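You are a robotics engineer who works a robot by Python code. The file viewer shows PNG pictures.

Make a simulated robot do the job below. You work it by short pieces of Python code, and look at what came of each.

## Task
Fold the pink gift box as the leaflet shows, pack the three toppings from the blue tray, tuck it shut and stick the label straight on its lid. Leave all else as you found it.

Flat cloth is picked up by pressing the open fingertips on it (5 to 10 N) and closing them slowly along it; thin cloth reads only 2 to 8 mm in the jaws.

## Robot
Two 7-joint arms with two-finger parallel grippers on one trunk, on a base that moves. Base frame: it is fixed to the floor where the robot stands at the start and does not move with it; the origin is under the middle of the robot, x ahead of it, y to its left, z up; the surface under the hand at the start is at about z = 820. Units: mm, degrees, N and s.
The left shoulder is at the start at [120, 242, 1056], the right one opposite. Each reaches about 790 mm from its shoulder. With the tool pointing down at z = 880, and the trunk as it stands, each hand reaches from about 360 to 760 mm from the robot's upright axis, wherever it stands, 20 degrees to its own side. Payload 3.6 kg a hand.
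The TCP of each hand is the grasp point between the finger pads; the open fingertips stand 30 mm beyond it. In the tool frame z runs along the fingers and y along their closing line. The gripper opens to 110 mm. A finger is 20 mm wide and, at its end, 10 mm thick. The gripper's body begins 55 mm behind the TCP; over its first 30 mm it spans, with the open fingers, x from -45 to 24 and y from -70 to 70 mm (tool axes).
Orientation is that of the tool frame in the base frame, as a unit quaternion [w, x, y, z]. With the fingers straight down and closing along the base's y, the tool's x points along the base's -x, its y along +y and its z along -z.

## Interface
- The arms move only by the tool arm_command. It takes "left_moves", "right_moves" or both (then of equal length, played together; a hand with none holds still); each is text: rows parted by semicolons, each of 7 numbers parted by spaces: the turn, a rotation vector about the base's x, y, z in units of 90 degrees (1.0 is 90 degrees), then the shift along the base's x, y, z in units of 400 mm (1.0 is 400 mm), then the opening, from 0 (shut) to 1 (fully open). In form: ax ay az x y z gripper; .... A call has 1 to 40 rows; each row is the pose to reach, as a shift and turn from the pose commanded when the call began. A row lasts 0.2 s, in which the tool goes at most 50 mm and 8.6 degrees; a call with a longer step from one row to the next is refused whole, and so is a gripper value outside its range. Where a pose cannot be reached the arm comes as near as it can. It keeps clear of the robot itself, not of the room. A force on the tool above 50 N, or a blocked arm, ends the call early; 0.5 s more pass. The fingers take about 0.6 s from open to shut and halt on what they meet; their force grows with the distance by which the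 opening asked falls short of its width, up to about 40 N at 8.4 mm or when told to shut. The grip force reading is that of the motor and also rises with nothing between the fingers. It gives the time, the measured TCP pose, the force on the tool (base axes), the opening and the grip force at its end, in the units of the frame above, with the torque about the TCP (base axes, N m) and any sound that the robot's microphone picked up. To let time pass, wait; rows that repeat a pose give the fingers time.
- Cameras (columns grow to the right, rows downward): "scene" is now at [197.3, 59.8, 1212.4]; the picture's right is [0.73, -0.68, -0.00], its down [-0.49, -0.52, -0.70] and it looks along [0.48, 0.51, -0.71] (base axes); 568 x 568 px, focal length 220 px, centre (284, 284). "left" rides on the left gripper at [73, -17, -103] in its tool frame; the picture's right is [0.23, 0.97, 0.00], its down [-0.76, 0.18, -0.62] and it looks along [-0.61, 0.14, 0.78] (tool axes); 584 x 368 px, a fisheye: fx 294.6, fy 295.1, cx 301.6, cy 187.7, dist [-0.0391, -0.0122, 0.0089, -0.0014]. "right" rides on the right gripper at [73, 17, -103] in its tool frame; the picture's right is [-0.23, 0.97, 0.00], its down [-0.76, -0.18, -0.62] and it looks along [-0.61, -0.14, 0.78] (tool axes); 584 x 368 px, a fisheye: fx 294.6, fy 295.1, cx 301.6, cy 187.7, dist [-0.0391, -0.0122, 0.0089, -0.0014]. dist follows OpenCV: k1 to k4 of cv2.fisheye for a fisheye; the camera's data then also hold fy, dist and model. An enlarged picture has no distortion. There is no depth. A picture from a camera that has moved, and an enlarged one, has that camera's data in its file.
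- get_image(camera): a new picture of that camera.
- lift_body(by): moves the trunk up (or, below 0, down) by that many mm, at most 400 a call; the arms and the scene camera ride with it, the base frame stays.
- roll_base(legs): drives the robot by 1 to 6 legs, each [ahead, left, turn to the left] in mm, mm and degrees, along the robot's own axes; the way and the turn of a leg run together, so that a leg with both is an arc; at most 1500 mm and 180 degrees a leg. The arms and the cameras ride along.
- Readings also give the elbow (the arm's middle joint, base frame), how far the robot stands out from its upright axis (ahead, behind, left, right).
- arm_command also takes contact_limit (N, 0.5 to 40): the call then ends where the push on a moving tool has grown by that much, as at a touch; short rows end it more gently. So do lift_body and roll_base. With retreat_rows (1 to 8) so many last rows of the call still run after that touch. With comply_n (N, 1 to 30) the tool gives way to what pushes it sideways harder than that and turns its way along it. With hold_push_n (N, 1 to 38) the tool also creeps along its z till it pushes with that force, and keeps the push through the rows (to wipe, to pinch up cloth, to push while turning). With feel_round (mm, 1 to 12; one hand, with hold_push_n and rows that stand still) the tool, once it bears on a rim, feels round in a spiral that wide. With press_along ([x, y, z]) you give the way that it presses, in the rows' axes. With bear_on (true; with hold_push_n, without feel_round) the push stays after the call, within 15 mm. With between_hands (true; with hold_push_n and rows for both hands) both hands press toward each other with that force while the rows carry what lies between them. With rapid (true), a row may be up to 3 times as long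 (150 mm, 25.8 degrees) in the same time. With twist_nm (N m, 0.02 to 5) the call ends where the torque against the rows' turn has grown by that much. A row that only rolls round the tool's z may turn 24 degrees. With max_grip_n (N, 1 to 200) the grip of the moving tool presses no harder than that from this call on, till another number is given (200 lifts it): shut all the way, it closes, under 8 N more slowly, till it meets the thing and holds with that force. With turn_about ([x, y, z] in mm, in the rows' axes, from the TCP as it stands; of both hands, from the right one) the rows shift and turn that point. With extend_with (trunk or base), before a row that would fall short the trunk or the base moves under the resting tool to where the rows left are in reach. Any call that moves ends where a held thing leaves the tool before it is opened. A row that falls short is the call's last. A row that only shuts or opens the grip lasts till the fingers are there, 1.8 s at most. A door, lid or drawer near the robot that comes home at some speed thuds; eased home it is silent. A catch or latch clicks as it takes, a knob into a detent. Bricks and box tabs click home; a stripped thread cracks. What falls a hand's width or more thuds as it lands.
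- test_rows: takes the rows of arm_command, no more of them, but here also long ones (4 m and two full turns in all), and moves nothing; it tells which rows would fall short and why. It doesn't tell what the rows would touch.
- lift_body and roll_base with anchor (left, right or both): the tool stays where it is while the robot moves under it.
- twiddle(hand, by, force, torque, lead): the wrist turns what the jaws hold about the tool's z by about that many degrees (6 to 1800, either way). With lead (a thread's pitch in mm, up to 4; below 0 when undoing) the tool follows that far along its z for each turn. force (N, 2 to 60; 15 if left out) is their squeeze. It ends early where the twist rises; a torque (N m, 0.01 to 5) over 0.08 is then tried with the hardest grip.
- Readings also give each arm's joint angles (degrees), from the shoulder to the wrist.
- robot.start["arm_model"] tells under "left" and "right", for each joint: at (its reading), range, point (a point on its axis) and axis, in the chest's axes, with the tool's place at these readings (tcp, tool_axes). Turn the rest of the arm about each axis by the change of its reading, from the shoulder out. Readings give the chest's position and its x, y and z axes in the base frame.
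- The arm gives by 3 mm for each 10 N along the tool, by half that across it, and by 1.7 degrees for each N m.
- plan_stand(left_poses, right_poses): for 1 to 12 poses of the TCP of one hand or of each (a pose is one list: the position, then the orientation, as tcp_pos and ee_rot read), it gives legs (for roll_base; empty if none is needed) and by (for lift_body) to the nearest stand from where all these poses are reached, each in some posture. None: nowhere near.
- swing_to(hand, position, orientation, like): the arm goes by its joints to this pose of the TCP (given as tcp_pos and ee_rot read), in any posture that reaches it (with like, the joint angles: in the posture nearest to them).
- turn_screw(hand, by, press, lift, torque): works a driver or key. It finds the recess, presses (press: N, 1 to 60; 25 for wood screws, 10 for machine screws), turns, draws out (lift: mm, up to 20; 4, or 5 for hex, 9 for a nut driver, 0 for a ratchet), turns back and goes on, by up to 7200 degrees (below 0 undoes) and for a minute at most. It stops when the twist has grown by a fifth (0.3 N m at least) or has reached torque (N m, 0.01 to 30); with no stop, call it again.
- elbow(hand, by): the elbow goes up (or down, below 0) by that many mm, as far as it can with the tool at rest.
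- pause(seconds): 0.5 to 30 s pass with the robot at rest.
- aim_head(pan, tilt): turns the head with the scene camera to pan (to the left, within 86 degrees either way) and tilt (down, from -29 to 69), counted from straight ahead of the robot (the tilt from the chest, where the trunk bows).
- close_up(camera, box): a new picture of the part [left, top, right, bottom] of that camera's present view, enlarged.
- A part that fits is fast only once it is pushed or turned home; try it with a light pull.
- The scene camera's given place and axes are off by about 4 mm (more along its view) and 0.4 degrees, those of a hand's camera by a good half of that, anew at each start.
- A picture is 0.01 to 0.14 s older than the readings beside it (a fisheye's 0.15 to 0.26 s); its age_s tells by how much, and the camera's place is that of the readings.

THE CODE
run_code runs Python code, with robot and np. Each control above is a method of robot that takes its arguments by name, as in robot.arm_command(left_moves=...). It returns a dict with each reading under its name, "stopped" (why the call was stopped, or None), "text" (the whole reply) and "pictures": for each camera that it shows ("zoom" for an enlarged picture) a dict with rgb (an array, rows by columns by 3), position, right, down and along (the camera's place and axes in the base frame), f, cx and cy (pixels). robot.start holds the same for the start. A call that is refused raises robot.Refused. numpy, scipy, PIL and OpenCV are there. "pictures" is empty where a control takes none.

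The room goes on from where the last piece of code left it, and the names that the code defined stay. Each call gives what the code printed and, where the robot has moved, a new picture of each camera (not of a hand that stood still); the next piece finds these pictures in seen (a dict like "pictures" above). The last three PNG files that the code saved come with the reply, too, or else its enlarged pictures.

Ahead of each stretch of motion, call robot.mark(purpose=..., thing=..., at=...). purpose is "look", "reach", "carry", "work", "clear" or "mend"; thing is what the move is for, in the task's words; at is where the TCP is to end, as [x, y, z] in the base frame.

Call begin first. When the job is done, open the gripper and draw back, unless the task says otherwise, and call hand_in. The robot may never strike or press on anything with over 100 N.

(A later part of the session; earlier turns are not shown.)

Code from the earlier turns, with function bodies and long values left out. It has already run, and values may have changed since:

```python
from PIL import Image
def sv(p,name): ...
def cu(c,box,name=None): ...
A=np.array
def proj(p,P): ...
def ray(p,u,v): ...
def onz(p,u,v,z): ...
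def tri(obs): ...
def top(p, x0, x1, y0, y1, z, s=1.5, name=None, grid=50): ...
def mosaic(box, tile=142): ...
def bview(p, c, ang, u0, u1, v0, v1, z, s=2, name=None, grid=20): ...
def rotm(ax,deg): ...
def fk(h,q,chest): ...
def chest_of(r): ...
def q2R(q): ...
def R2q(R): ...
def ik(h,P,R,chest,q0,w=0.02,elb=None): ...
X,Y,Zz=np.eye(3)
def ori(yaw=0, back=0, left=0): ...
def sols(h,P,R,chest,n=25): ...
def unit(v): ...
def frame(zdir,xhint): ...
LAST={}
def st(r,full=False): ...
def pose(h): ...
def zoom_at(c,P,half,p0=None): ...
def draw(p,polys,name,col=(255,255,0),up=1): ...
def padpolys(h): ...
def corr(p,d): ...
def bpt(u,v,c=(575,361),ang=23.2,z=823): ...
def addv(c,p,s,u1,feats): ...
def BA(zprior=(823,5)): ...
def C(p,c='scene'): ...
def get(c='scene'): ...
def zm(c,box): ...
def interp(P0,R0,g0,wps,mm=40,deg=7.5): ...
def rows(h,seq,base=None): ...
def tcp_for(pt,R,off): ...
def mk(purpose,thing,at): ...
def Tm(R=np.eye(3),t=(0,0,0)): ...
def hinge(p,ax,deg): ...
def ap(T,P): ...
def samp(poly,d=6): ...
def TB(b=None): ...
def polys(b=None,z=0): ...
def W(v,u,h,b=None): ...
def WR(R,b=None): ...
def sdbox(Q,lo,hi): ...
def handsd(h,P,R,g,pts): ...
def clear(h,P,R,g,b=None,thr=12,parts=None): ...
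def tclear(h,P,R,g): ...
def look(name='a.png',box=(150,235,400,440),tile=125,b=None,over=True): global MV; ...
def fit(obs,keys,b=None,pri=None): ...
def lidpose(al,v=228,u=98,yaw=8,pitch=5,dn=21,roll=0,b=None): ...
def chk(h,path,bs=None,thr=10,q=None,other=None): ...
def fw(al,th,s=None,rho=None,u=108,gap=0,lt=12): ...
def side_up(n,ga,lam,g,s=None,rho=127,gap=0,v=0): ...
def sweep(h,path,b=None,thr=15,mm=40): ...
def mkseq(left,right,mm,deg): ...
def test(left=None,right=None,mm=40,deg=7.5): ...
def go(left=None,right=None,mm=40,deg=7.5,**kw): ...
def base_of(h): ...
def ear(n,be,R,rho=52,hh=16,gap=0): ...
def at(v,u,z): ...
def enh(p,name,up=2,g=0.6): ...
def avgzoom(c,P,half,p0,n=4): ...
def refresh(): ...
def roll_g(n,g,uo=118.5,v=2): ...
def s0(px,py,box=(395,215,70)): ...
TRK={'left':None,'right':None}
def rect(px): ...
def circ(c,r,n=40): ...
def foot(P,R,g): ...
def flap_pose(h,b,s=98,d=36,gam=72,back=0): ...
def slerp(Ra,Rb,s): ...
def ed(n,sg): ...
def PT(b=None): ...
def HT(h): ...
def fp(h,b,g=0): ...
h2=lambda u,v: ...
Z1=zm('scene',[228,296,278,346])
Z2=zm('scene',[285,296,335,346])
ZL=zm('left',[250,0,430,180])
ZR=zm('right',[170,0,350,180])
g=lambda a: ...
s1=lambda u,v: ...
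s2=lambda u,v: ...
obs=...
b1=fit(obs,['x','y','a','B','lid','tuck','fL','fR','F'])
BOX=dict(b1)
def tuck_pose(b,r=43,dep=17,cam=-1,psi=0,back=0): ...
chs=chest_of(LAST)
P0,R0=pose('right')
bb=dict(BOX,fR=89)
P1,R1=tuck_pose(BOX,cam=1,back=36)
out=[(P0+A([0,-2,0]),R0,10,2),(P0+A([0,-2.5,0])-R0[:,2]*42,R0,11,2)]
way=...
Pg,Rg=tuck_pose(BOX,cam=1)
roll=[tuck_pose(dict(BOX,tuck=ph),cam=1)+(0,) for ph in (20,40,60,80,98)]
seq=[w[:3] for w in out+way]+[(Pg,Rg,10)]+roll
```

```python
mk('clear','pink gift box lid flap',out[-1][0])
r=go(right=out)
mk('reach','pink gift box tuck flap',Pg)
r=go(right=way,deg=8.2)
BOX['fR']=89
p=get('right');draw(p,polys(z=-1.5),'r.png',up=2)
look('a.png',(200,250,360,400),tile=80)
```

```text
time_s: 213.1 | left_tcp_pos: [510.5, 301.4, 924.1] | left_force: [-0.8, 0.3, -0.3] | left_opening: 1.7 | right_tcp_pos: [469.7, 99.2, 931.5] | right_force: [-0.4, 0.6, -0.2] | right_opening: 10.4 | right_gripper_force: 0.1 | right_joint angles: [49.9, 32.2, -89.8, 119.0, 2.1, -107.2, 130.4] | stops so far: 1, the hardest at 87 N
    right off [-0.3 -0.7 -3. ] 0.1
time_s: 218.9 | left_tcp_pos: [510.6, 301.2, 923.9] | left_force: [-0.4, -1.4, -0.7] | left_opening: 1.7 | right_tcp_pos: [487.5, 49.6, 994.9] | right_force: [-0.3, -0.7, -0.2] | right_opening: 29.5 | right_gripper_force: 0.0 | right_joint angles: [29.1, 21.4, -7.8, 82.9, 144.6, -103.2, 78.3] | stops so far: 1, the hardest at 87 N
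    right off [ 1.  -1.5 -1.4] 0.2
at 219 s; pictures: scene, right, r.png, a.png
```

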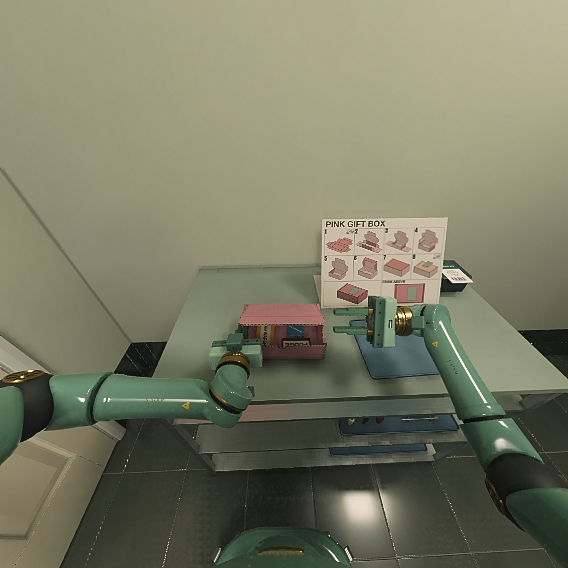

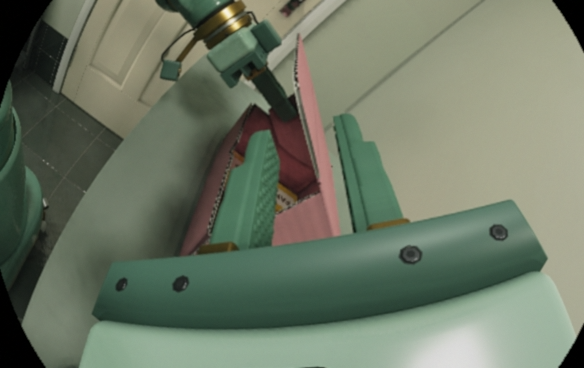

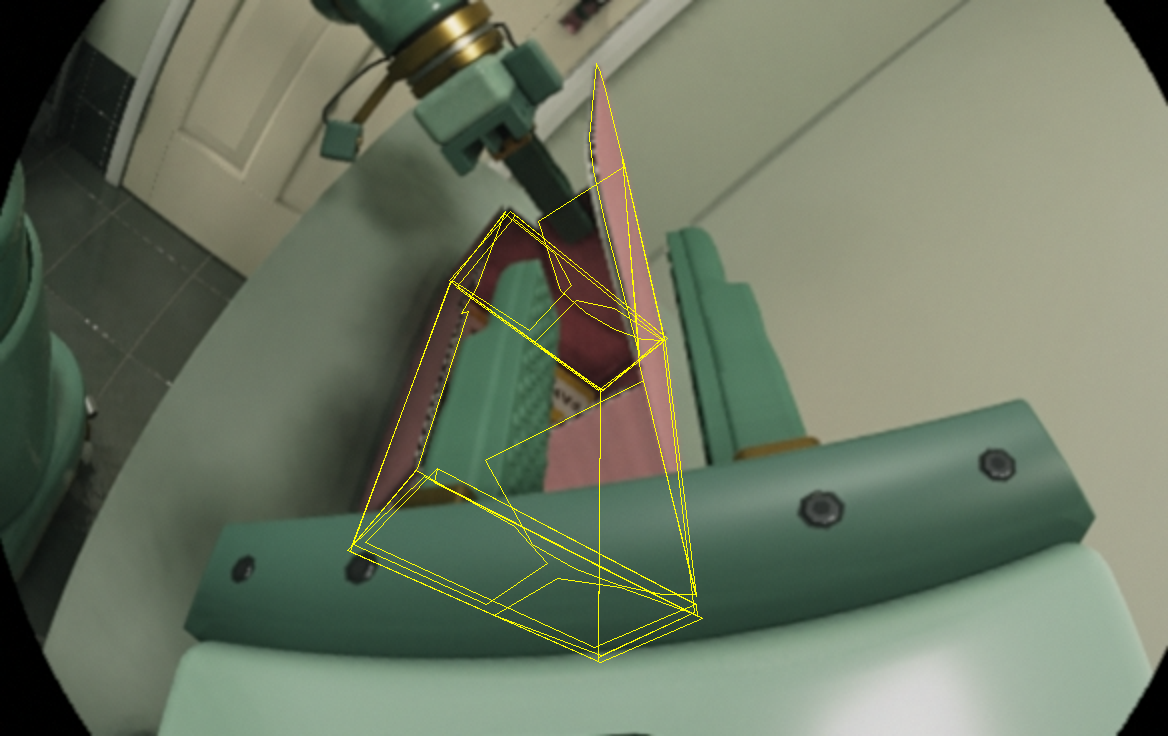

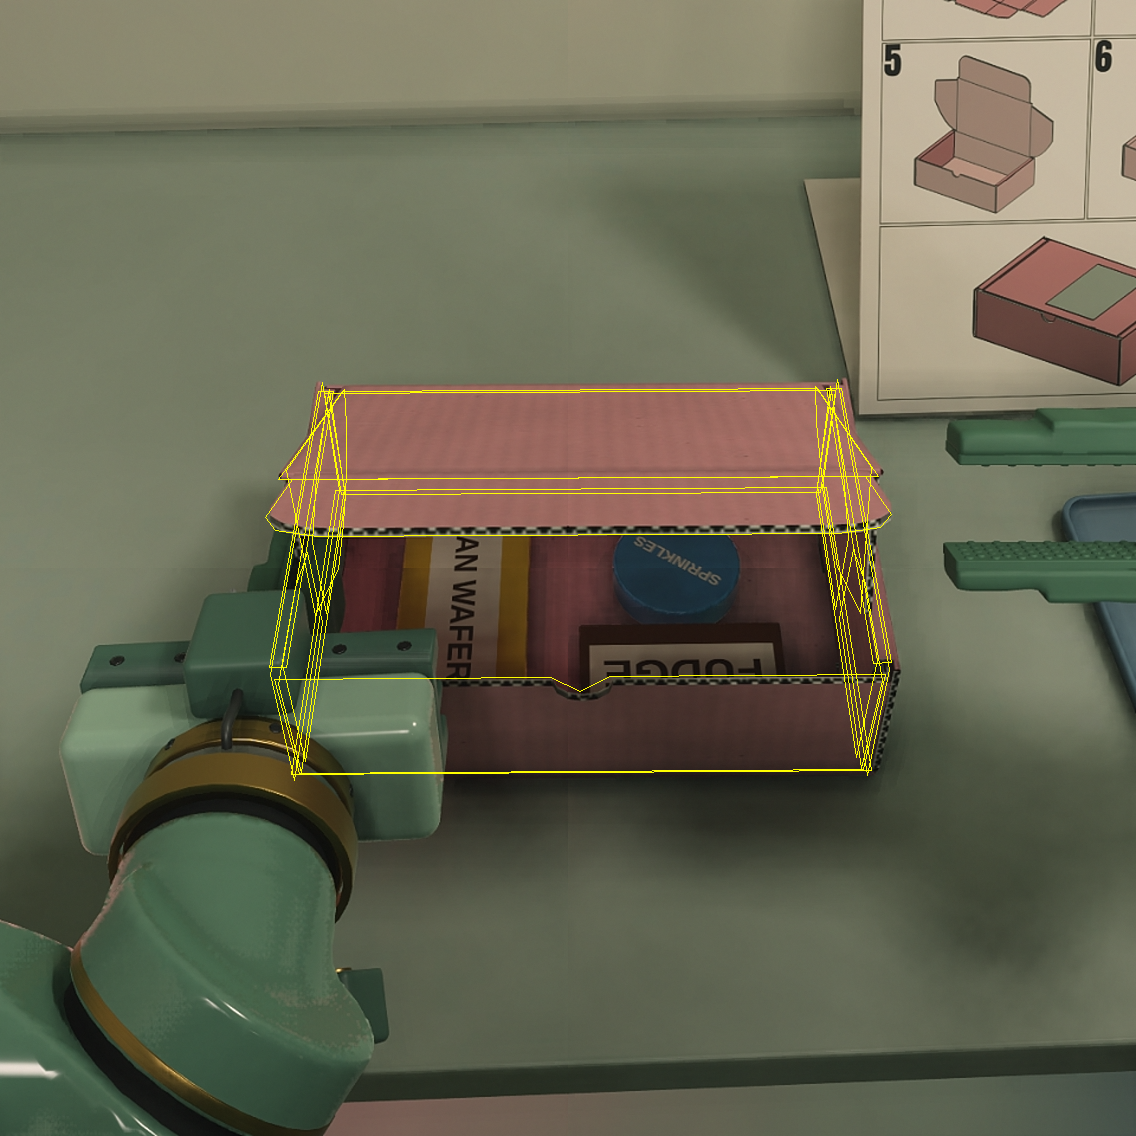

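```python
BOX['y']-=0.8
TRK['right']=None
Pg,Rg=tuck_pose(BOX,r=45,dep=17,cam=1)
Pm=tuck_pose(BOX,r=45,dep=17,cam=1,back=16)[0]
mk('reach','pink gift box tuck flap',Pg)
r=go(right=[(Pm,Rg,24),(Pg,Rg,14,2),(Pg,Rg,7),(Pg,Rg,0)])
def tipcorners(R,g=0): return A([R@A([x,y,30]) for x in(-10,10) for y in(-g/2-10,g/2+10)])
def touch_pose(pt,n,R,gap=0,g=0):
    # TCP such that the fingertip corner/edge deepest along -n lies at pt+gap*n
    Cn=tipcorners(R,g);d=Cn@n;m=d<d.min()+0.3
    return A(pt)+gap*A(n)-Cn[m].mean(0)
def lidpt(b,s,u):
    T=PT(b)['lid'];return ap(T,[144.4+s,u,-3]),-T[:3,2]
RLp=ori(-20,0,22)
pt,n=lidpt(BOX,41,22);PLp=touch_pose(pt,n,RLp,1.5);print(pt,n,PLp)
P0,R0=pose('left');TRK['left']=None
outL=[(P0+A([0,2,0]),R0,10,2),(P0+A([0,2.5,1])-R0[:,2]*42,R0,11,2)]
wayL=[(A([462,340,950]),slerp(R0,RLp,0.1),8),(A([485,365,1000]),slerp(R0,RLp,0.4),4),(A([550,335,1030]),slerp(R0,RLp,0.75),0),(PLp+A([0,18,45]),RLp,0),(PLp+A([0,0,8]),RLp,0),(PLp,RLp,0)]
sweep('left',outL+wayL,b=dict(BOX,fL=89),thr=16)
chk('left',wayL)
test(left=outL+wayL)
```

```text
time_s: 220.5 | left_tcp_pos: [510.5, 301.3, 924.2] | left_force: [-0.9, -0.9, 0.6] | left_mean force: [-0.28, -0.5, 0.13] | left_opening: 1.7 | right_tcp_pos: [486.5, 86.8, 996.2] | right_force: [0.2, 1.3, 0.4] | right_mean force: [0.31, 0.06, -0.05] | right_opening: 1.9 | right_gripper_force: 40.3 | right_joint angles: [28.5, 17.3, -8.8, 85.6, 138.8, -99.8, 78.8] | stops so far: 1, the hardest at 87 N
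    right off [ 1.8  0.5 -1.2] 0.1
[609.9406433  221.55895332 917.05508947] [0.54723254 0.00112799 0.83697986] [616.73821688 220.9150093  950.92745541]
left sweep {'f+:eFL': (15.6, 0), 'f+:fL': (-1.7, 0), 'f-:fL': (2.4, 0), 'f+:SL': (12.5, 0), 'f+:TL': (12.5, 0), 'f-:TL': (15.4, 0), 'f+:IL': (12.7, 0), 'f-:IL': (15.4, 0), 'f+:lid': (1.8, 31), 'f-:lid': (3.2, 31)}
0  [462 340 950] [  61   42  -97  129   14 -104  130] 0 elb [ 265.  632. 1071.] {} {} 
1  [ 485  365 1000] [ 79  54 -89 131  50 -79 104] 0 elb [ 260.  677. 1153.] {} {} 
2  [ 550  335 1030] [ 85  41 -77 101  99 -82  68] 0 elb [ 312.  627. 1172.] {} {} 
3  [617. 239. 996.] [ 85   9 -72  49 118 -97  46] 0 elb [ 371.  463. 1163.] {} {} 
4  [617. 221. 959.] [ 82   5 -73  43 114 -92  41] 0 elb [ 368.  440. 1147.] {'f+:lid': 8.7, 'f-:lid': 9.9} {} 
5  [617. 221. 951.] [ 82   4 -73  42 114 -91  40] 0 elb [ 368.  438. 1144.] {'f+:lid': 1.8, 'f-:lid': 3.2} {} 
21 rows: every row is in reach
at 221 s; pictures: scene, right
```

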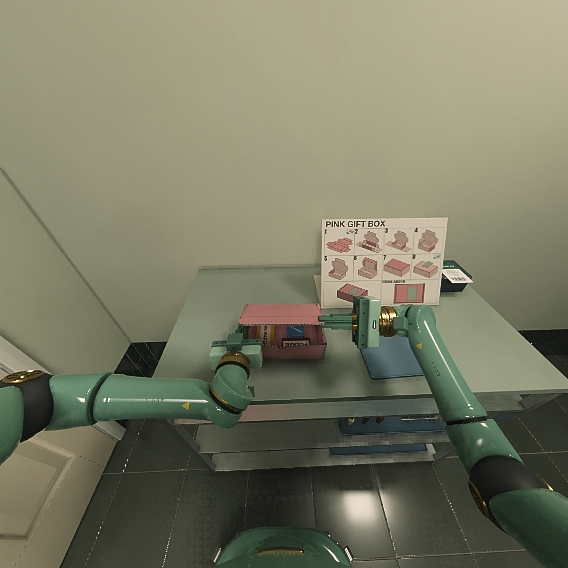

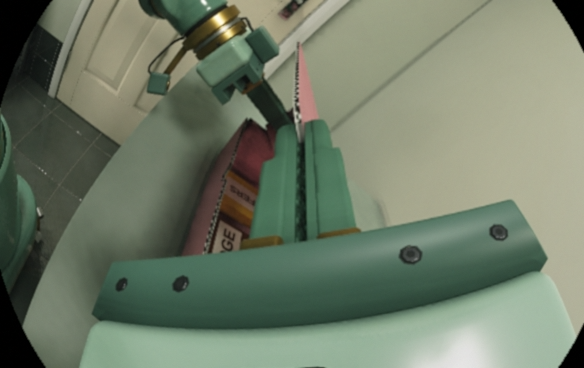

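```python
mk('clear','pink gift box lid flap',outL[-1][0])
r=go(left=outL)
mk('reach','pink gift box lid',PLp)
r=go(left=wayL[:-1],deg=8.2)
BOX['fL']=89
look('a.png',(200,250,360,400),tile=80)
p=get('left');draw(p,polys(z=-3),'l.png',up=2)
```

```text
time_s: 221.9 | left_tcp_pos: [471.7, 305.1, 935.6] | left_force: [0.0, 0.2, -0.2] | left_opening: 10.3 | left_gripper_force: 0.1 | left_joint angles: [56.3, 32.8, -96.4, 119.8, 6.4, -110.6, 135.1] | right_tcp_pos: [486.5, 86.6, 996.5] | right_force: [0.3, -0.6, 0.2] | right_opening: 1.9 | stops so far: 1, the hardest at 87 N
    left off [ 1.8  2.1 -0.3] 0.6
time_s: 225.5 | left_tcp_pos: [616.8, 221.3, 958.1] | left_force: [0.8, -0.7, -0.1] | left_opening: 0.0 | left_gripper_force: 28.4 | left_joint angles: [87.0, 6.7, -86.6, 45.1, 124.0, -84.3, 39.4] | right_tcp_pos: [485.6, 85.4, 997.3] | right_force: [-0.8, 0.6, 0.9] | right_opening: 1.9 | stops so far: 1, the hardest at 87 N
    left off [ 0.1  0.4 -0.8] 0.6
at 226 s; pictures: scene, left, a.png, l.png
```

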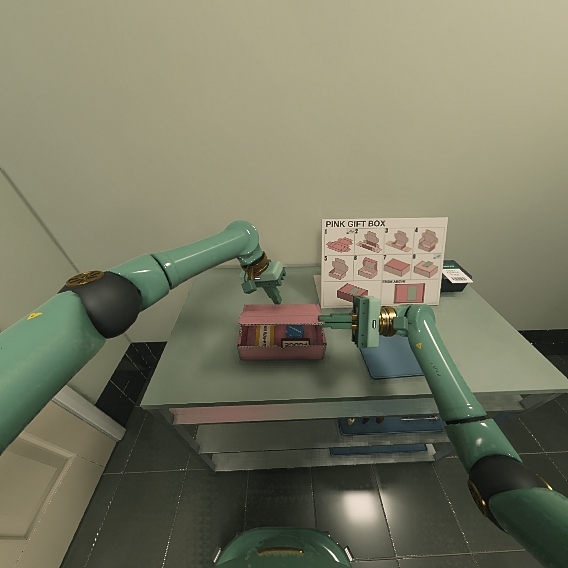

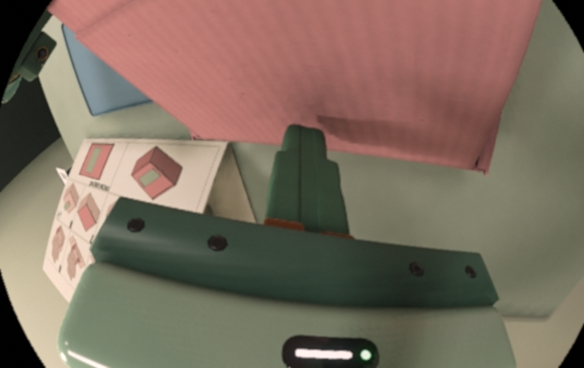

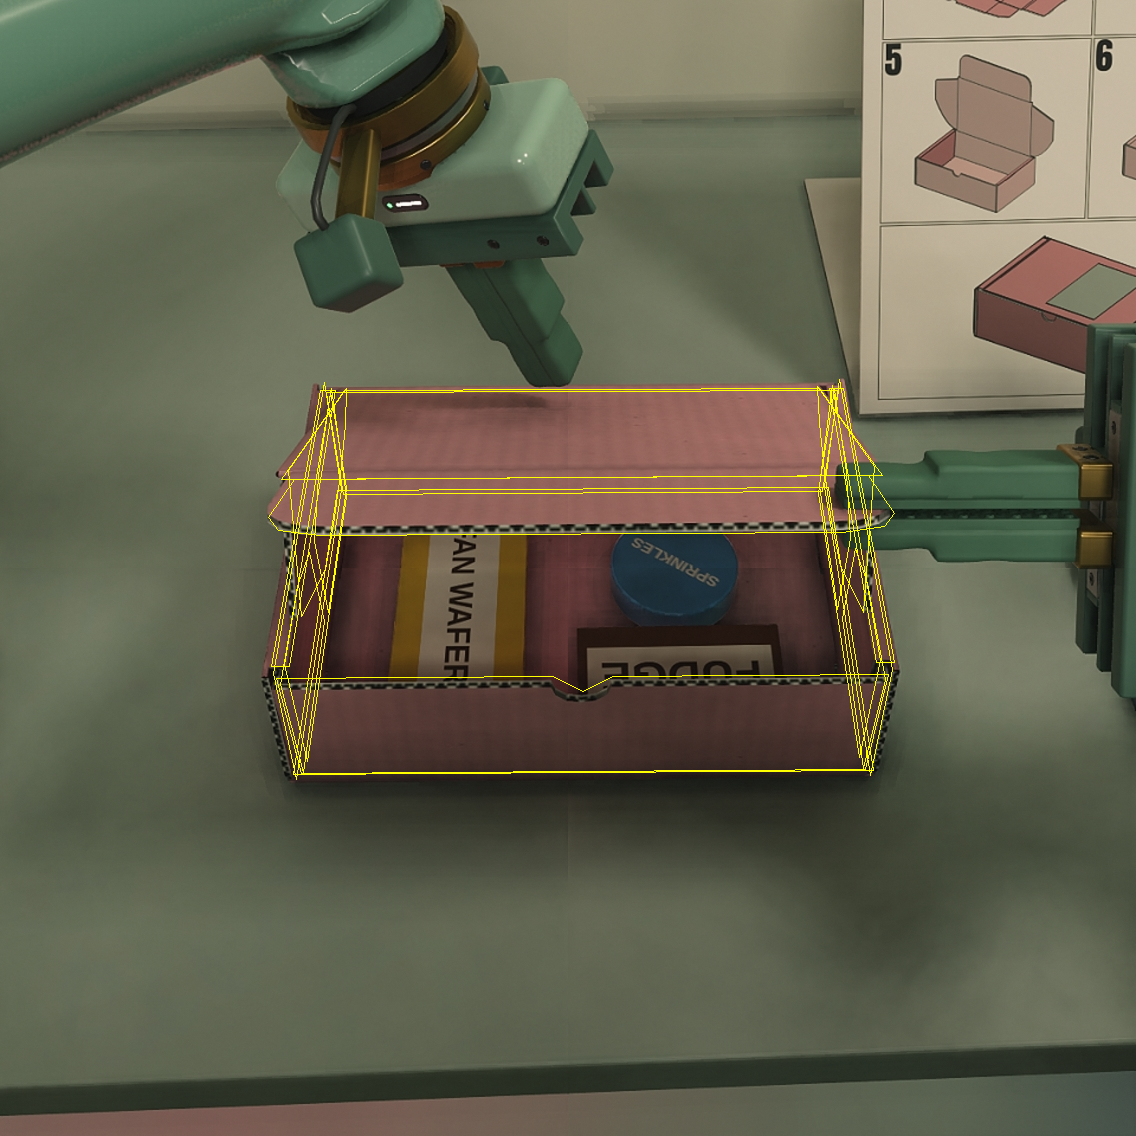

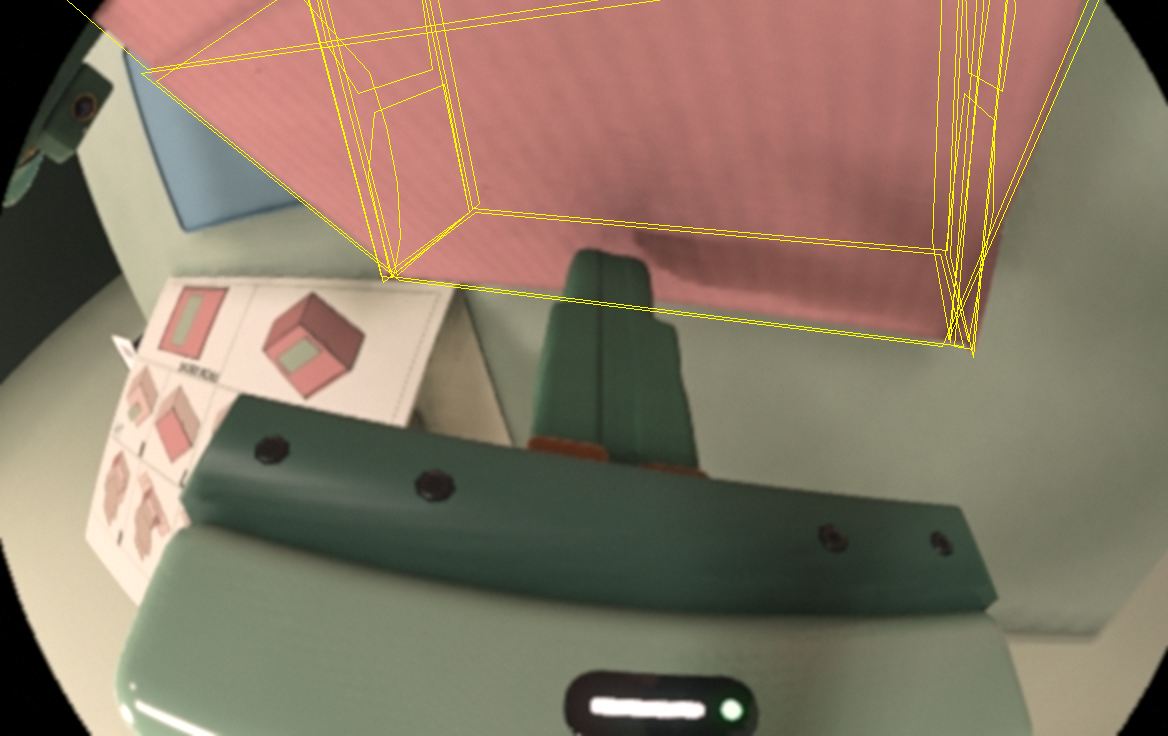

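```python
BOX['y']+=0.8
r=go(left=[(PLp+A([0,0,-7]),RLp,0,5)],contact_limit=2)
print('left vs planned',pose('left')[0]-PLp)
Gt=np.linalg.inv(PT()['tuck'])@HT('right');print(np.round(Gt,2))
def tp(b,g=0):
    M=PT(b)['tuck']@Gt;return (M[:3,3],M[:3,:3],g)
TRK['right']=None
roll=[tp(dict(BOX,tuck=a)) for a in np.linspace(0,94,15)[1:]]
P,R,g=roll[-1];print(clear('right',P,R,3,dict(BOX,tuck=94),10),tclear('right',P,R,3))
t=test(right=roll)
```

```text
time_s: 227.2 | left_tcp_pos: [617.3, 222.0, 946.6] | left_force: [-0.2, -0.3, 0.0] | left_opening: 0.0 | left_gripper_force: 28.5 | left_joint angles: [85.9, 6.1, -86.2, 43.4, 123.2, -83.6, 37.8] | right_tcp_pos: [485.8, 85.3, 997.5] | right_force: [0.3, -0.5, 0.9] | right_opening: 1.9 | stops so far: 1, the hardest at 87 N | stopped in row 5 (left hand): the force on the tool changed by as much as was asked; the commanded pose now lies on the row's line, as far along as the tool got
    left off [0.6 1.1 2.7] 0.6
left vs planned [ 0.56178312  1.0849907  -4.32745541]
[[   1.     -0.      0.    333.56]
 [  -0.     -0.      1.   -114.8 ]
 [  -0.     -1.     -0.     -2.19]
 [   0.      0.      0.      1.  ]]
{'f+:tuck': 0.9, 'f-:tuck': -0.8, 'f-:fR': 3.6} {}
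14 rows: every row is in reach
at 227 s; pictures: scene, left
```

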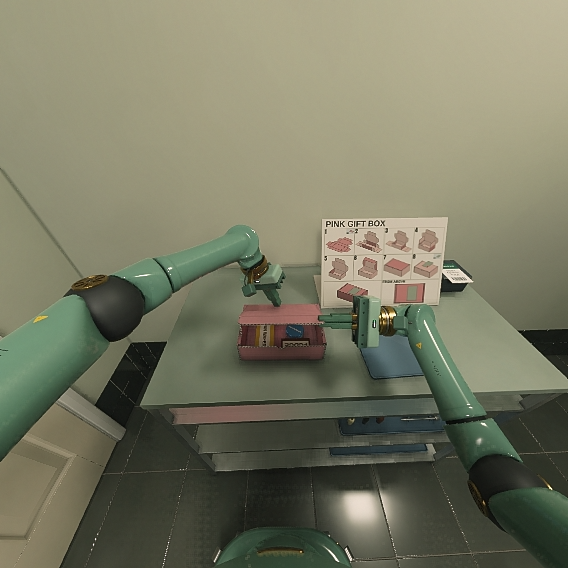

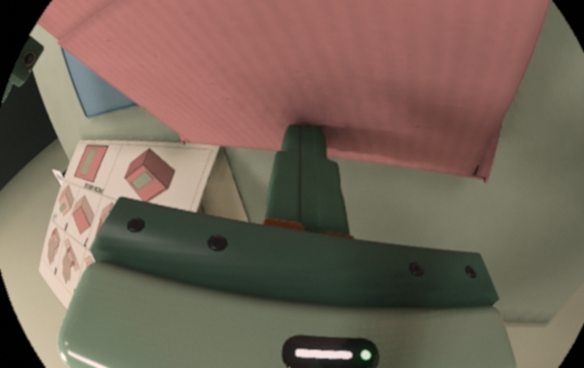

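```python
mk('work','pink gift box tuck flap',roll[-1][0])
r=go(right=roll,contact_limit=10)
print([(k,v) for k,v in LAST.items() if 'torque' in k])
BOX['tuck']=94
look('a.png',(200,250,360,400),tile=80)
p=get('right');draw(p,polys(z=-1.5),'r.png',up=2)
```

```text
time_s: 230.8 | left_tcp_pos: [617.2, 222.1, 946.5] | left_force: [-0.6, -0.4, -0.3] | left_opening: 0.0 | right_tcp_pos: [500.6, 86.8, 931.6] | right_force: [0.3, 0.2, -0.1] | right_opening: 1.9 | right_gripper_force: 39.8 | right_joint angles: [31.1, 1.3, 10.4, 69.4, 132.2, -125.7, -12.9] | stops so far: 1, the hardest at 87 N
    right off [ 0.5  1.5 -2.9] 0.5
[('left_ft_torque', [0.04, 0.01, 0.02]), ('right_ft_torque', [0.03, 0.13, 0.02])]
at 231 s; pictures: scene, right, a.png, r.png
```

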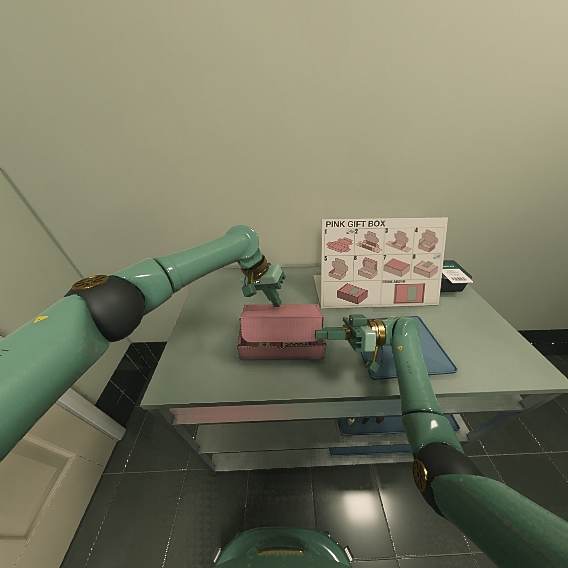

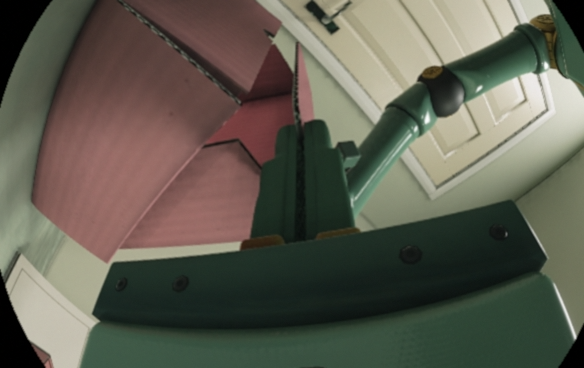

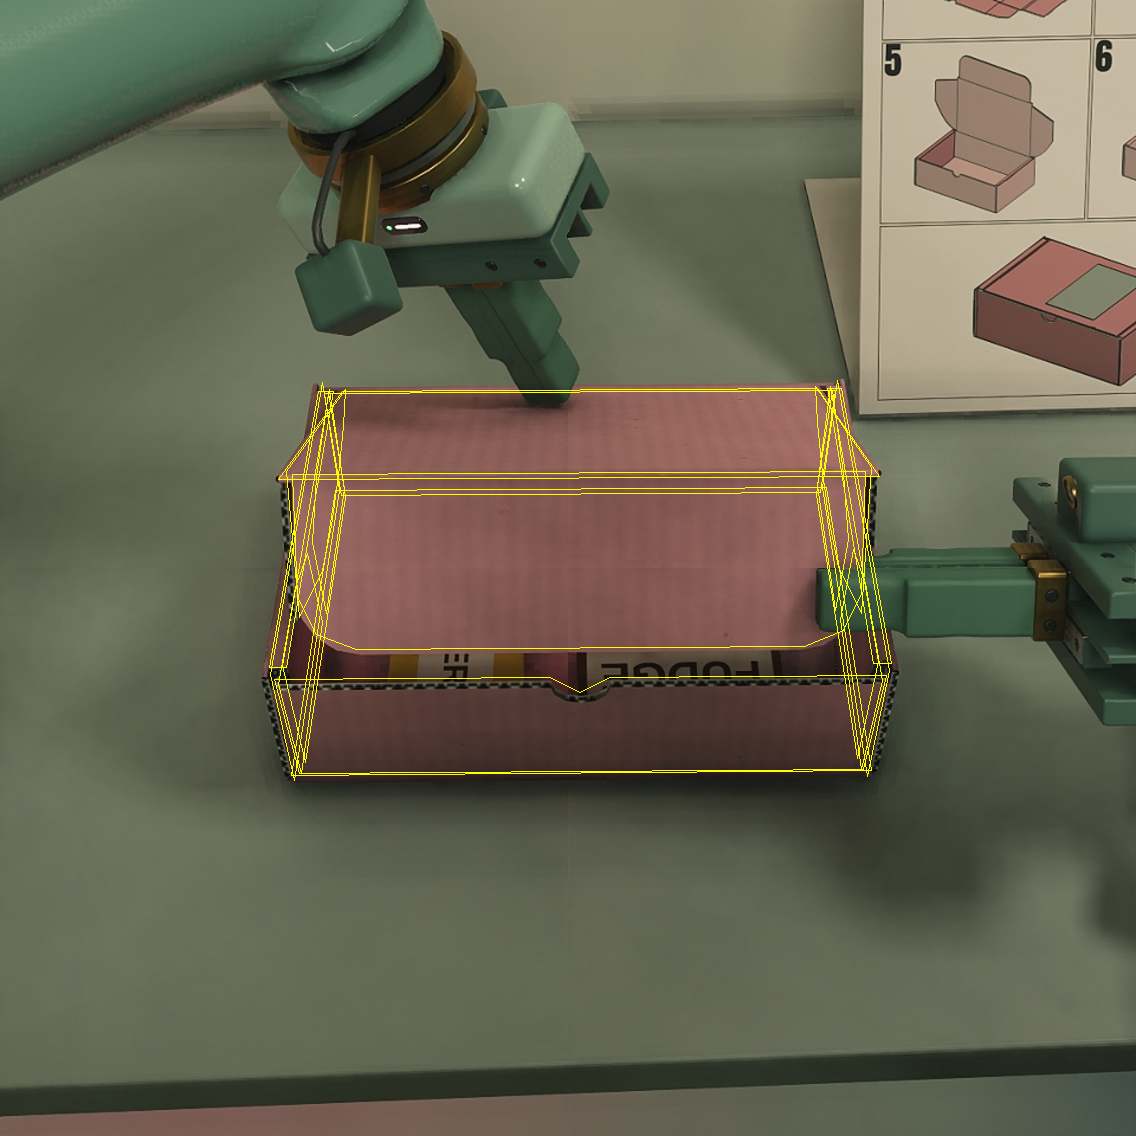

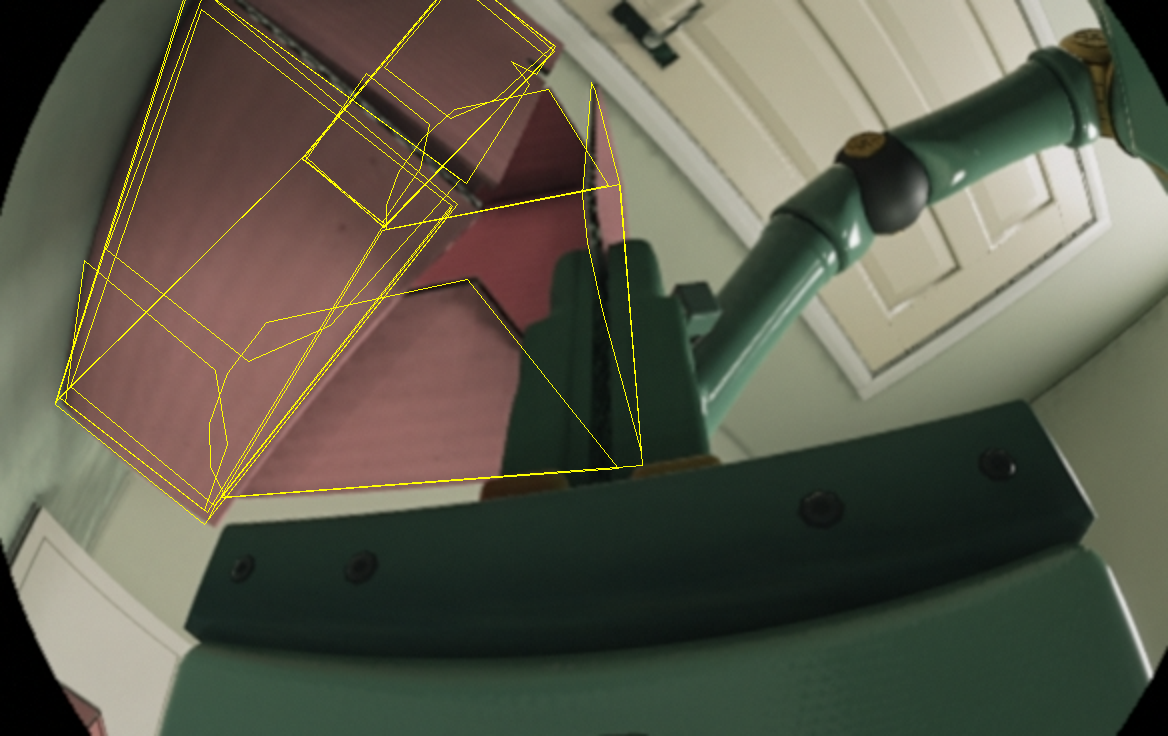

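```python
def push_pose(b,R,r=48,u=0,gap=0,rnd=1.2):
    T=PT(b)['tuck'];pt=ap(T,[289.4+r,u,-3]);n=-T[:3,2]
    Cn=tipcorners(R)-R[:,2]*30
    c=pt+n*(gap-rnd-(Cn@n).min())
    return c-R[:,2]*30
TRK['right']=None
Gt=np.linalg.inv(PT()['tuck'])@HT('right')
un=[tp(dict(BOX,tuck=a),g) for a,g in((87,0),(79,0),(71,6),(63,14),(55,26))]
Pu,Ru,_=un[-1]
brest=dict(BOX,tuck=48,lid=BOX['lid']-2)
Rp0=rotm(Zz,40)@ori(0,45,0);Rp1=rotm(Zz,28)@ori(0,68,0)
Pp0=push_pose(brest,Rp0,r=44,u=-8,gap=9)
outR=un+[(Pu+A([0,-12,0]),Ru,26),(Pu+A([-2,-30,2]),Ru,26)]
wayR=[(Pu+A([-10,-34,32]),slerp(Ru,Rp0,0.25),12),(Pu+A([-18,10,52]),slerp(Ru,Rp0,0.6),0),(Pp0+A([-4,-15,14]),Rp0,0),(Pp0,Rp0,0)]
print(Pu,Pp0)
out={}
for i,(P,R,g) in enumerate(interp(Pu,Ru,26,outR[-2:]+wayR,10,3)):
    for k,v in clear('right',P,R,g,brest,14).items():
        if k not in out or v<out[k][0]:out[k]=(v,i)
print(out)
test(right=outR+wayR)
for s in np.linspace(0,1,5):
    b=dict(brest,tuck=48+59*s);R=slerp(Rp0,Rp1,s);P=push_pose(b,R,r=44+5*s,u=-8)
    print(np.round(P),clear('right',P,R,0,b,14),tclear('right',P,R,0))
```

```text
[479.61571092  86.7567459  954.39852247] [ 462.10656997  178.45207668 1004.36527294]
{'f+:tuck': (-1.4, 0), 'f-:tuck': (6.8, 16)}
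24 rows: every row is in reach
[464. 178. 996.] {'f+:tuck': 1.1, 'f-:tuck': -0.2} {}
[463. 178. 982.] {'f+:tuck': 2.1, 'f-:tuck': 0.7} {}
[465. 178. 967.] {'f+:tuck': 3.1, 'f-:tuck': 0.7} {}
[471. 179. 954.] {'f+:tuck': 3.7, 'f-:tuck': 0.3} {}
[480. 179. 943.] {'f+:tuck': 3.9, 'f-:tuck': -0.9} {}
at 231 s; pictures: scene
```

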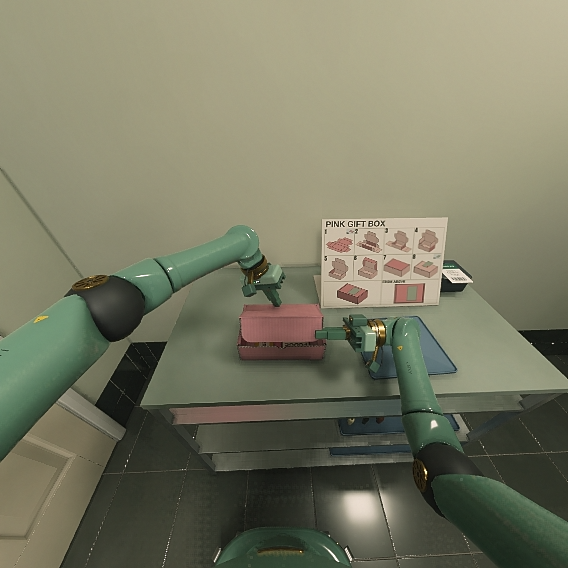

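```python
un=[tp(dict(BOX,tuck=a),g) for a,g in((87,0),(79,0),(71,6),(63,16),(55,28),(51,38))]
mk('clear','pink gift box tuck flap',un[-1][0])
r=go(right=un,deg=8.3)
look('a.png',(200,250,360,400),tile=80,b=brest)
p=get('right');draw(p,polys(brest,z=-1.5),'r.png',up=2)
```

```text
time_s: 232.3 | left_tcp_pos: [617.2, 222.0, 946.8] | left_force: [1.0, 0.2, 0.1] | left_opening: 0.0 | right_tcp_pos: [479.0, 87.6, 959.0] | right_force: [-0.8, 0.5, 0.0] | right_opening: 37.4 | right_gripper_force: 0.0 | right_joint angles: [25.8, 7.9, 1.6, 81.9, 134.9, -113.7, 30.6] | stops so far: 1, the hardest at 87 N
    right off [0.6 0.8 1.6] 0.8
at 232 s; pictures: scene, right, a.png, r.png
```

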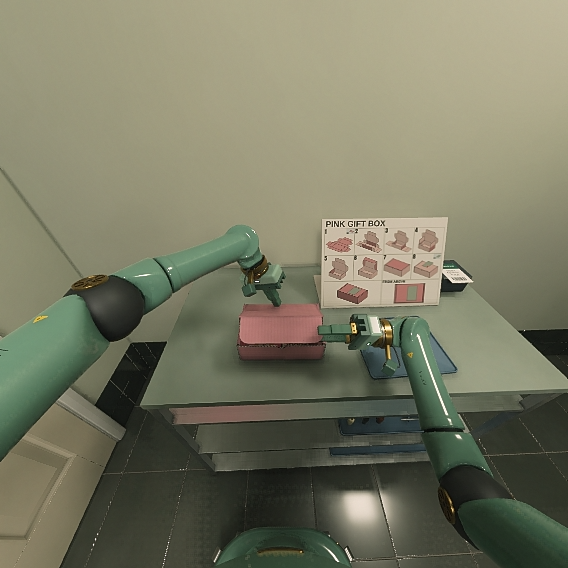

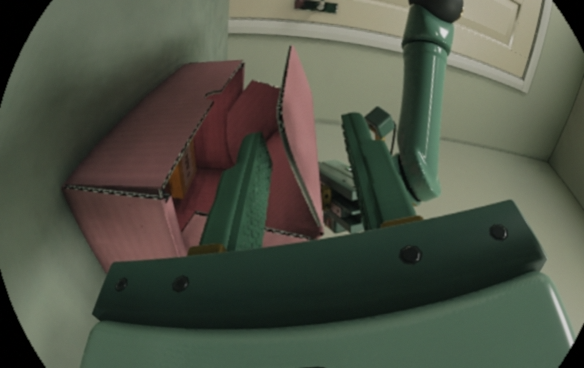

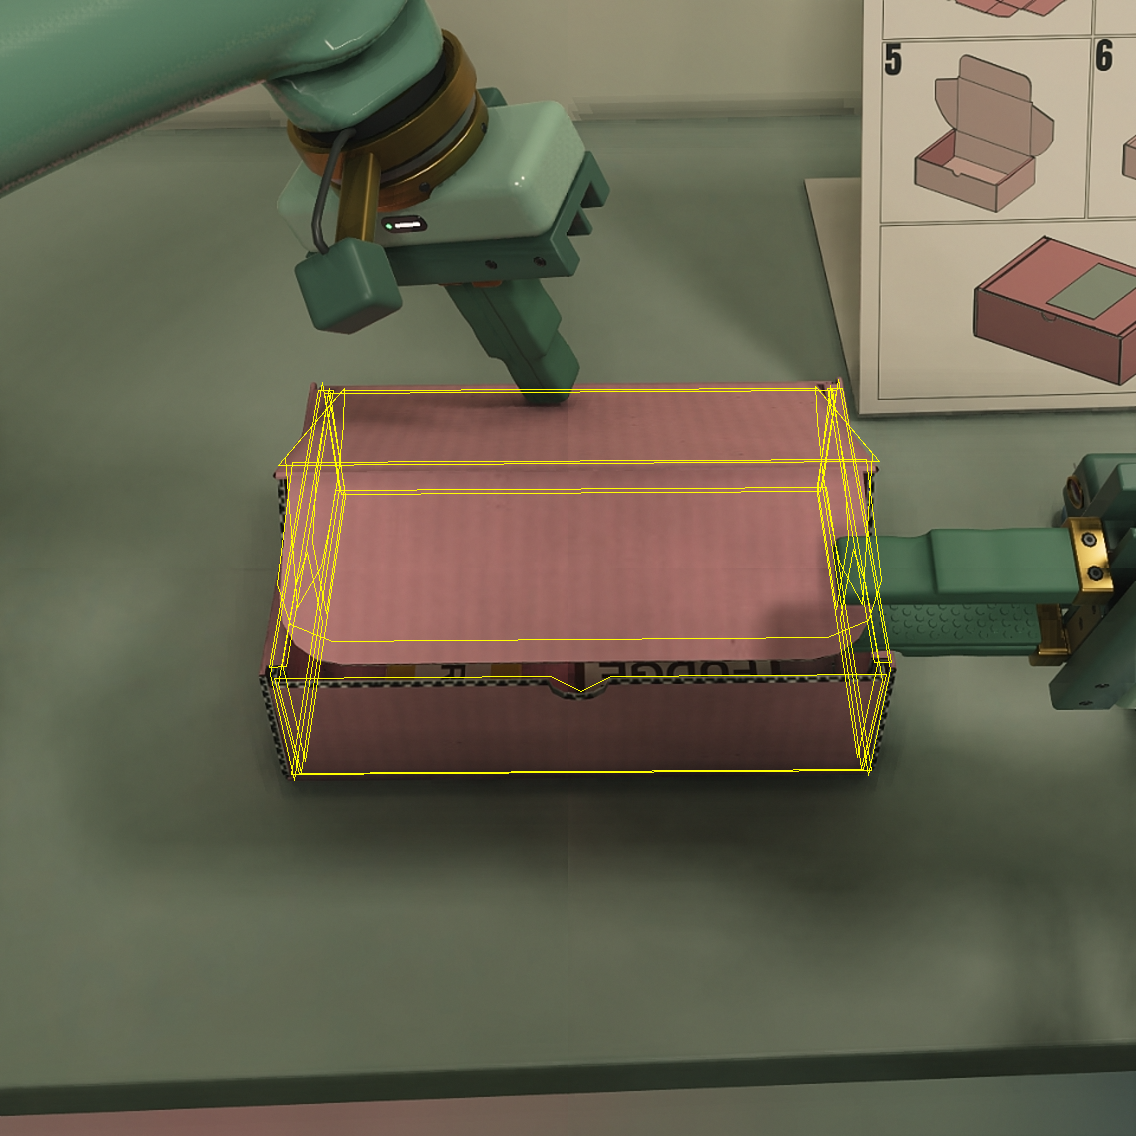

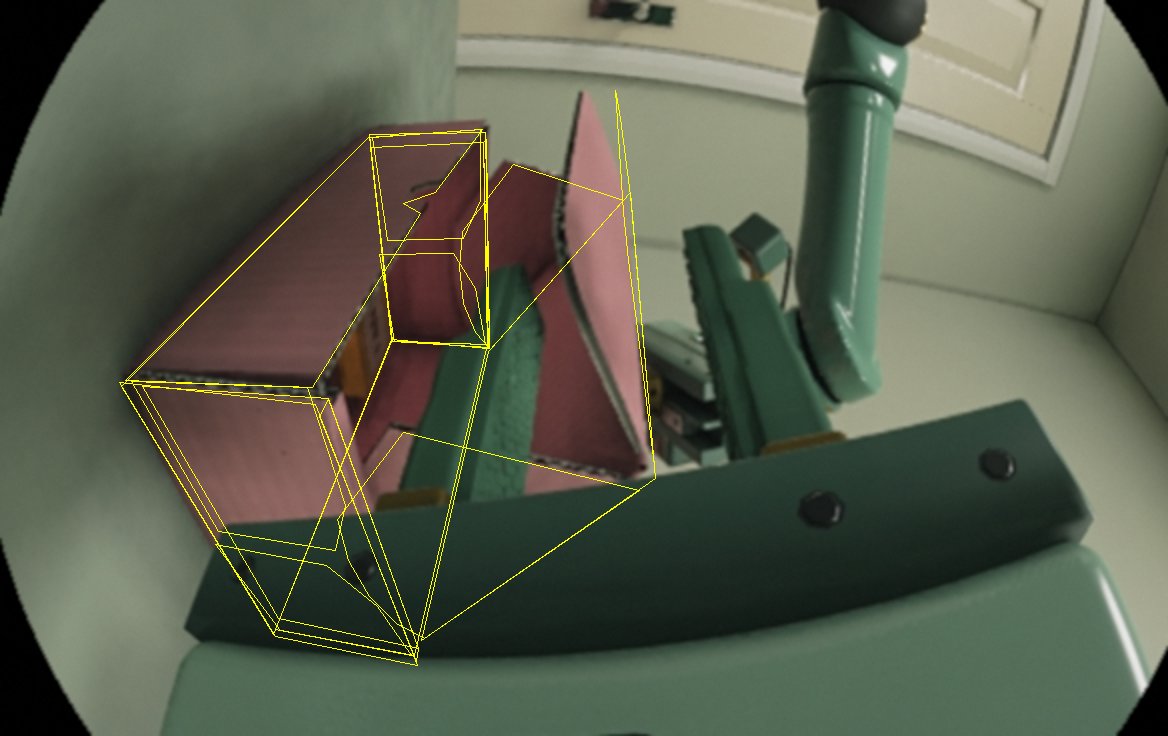

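```python
ZA=zm('right',[50,130,230,310]);ZB=zm('right',[170,30,350,250])
g=lambda a:(255*(a/255.)**0.7).astype(np.uint8)
Image.fromarray(g(ZA['rgb'])).resize((1168,1168),Image.BICUBIC).save('l.png');Image.fromarray(g(ZB['rgb'])).resize((1168,1168),Image.BICUBIC).save('r.png')
look('a.png',(225,290,340,370),tile=58,over=False)
```

```text
at 232 s; pictures: l.png, r.png, a.png
```

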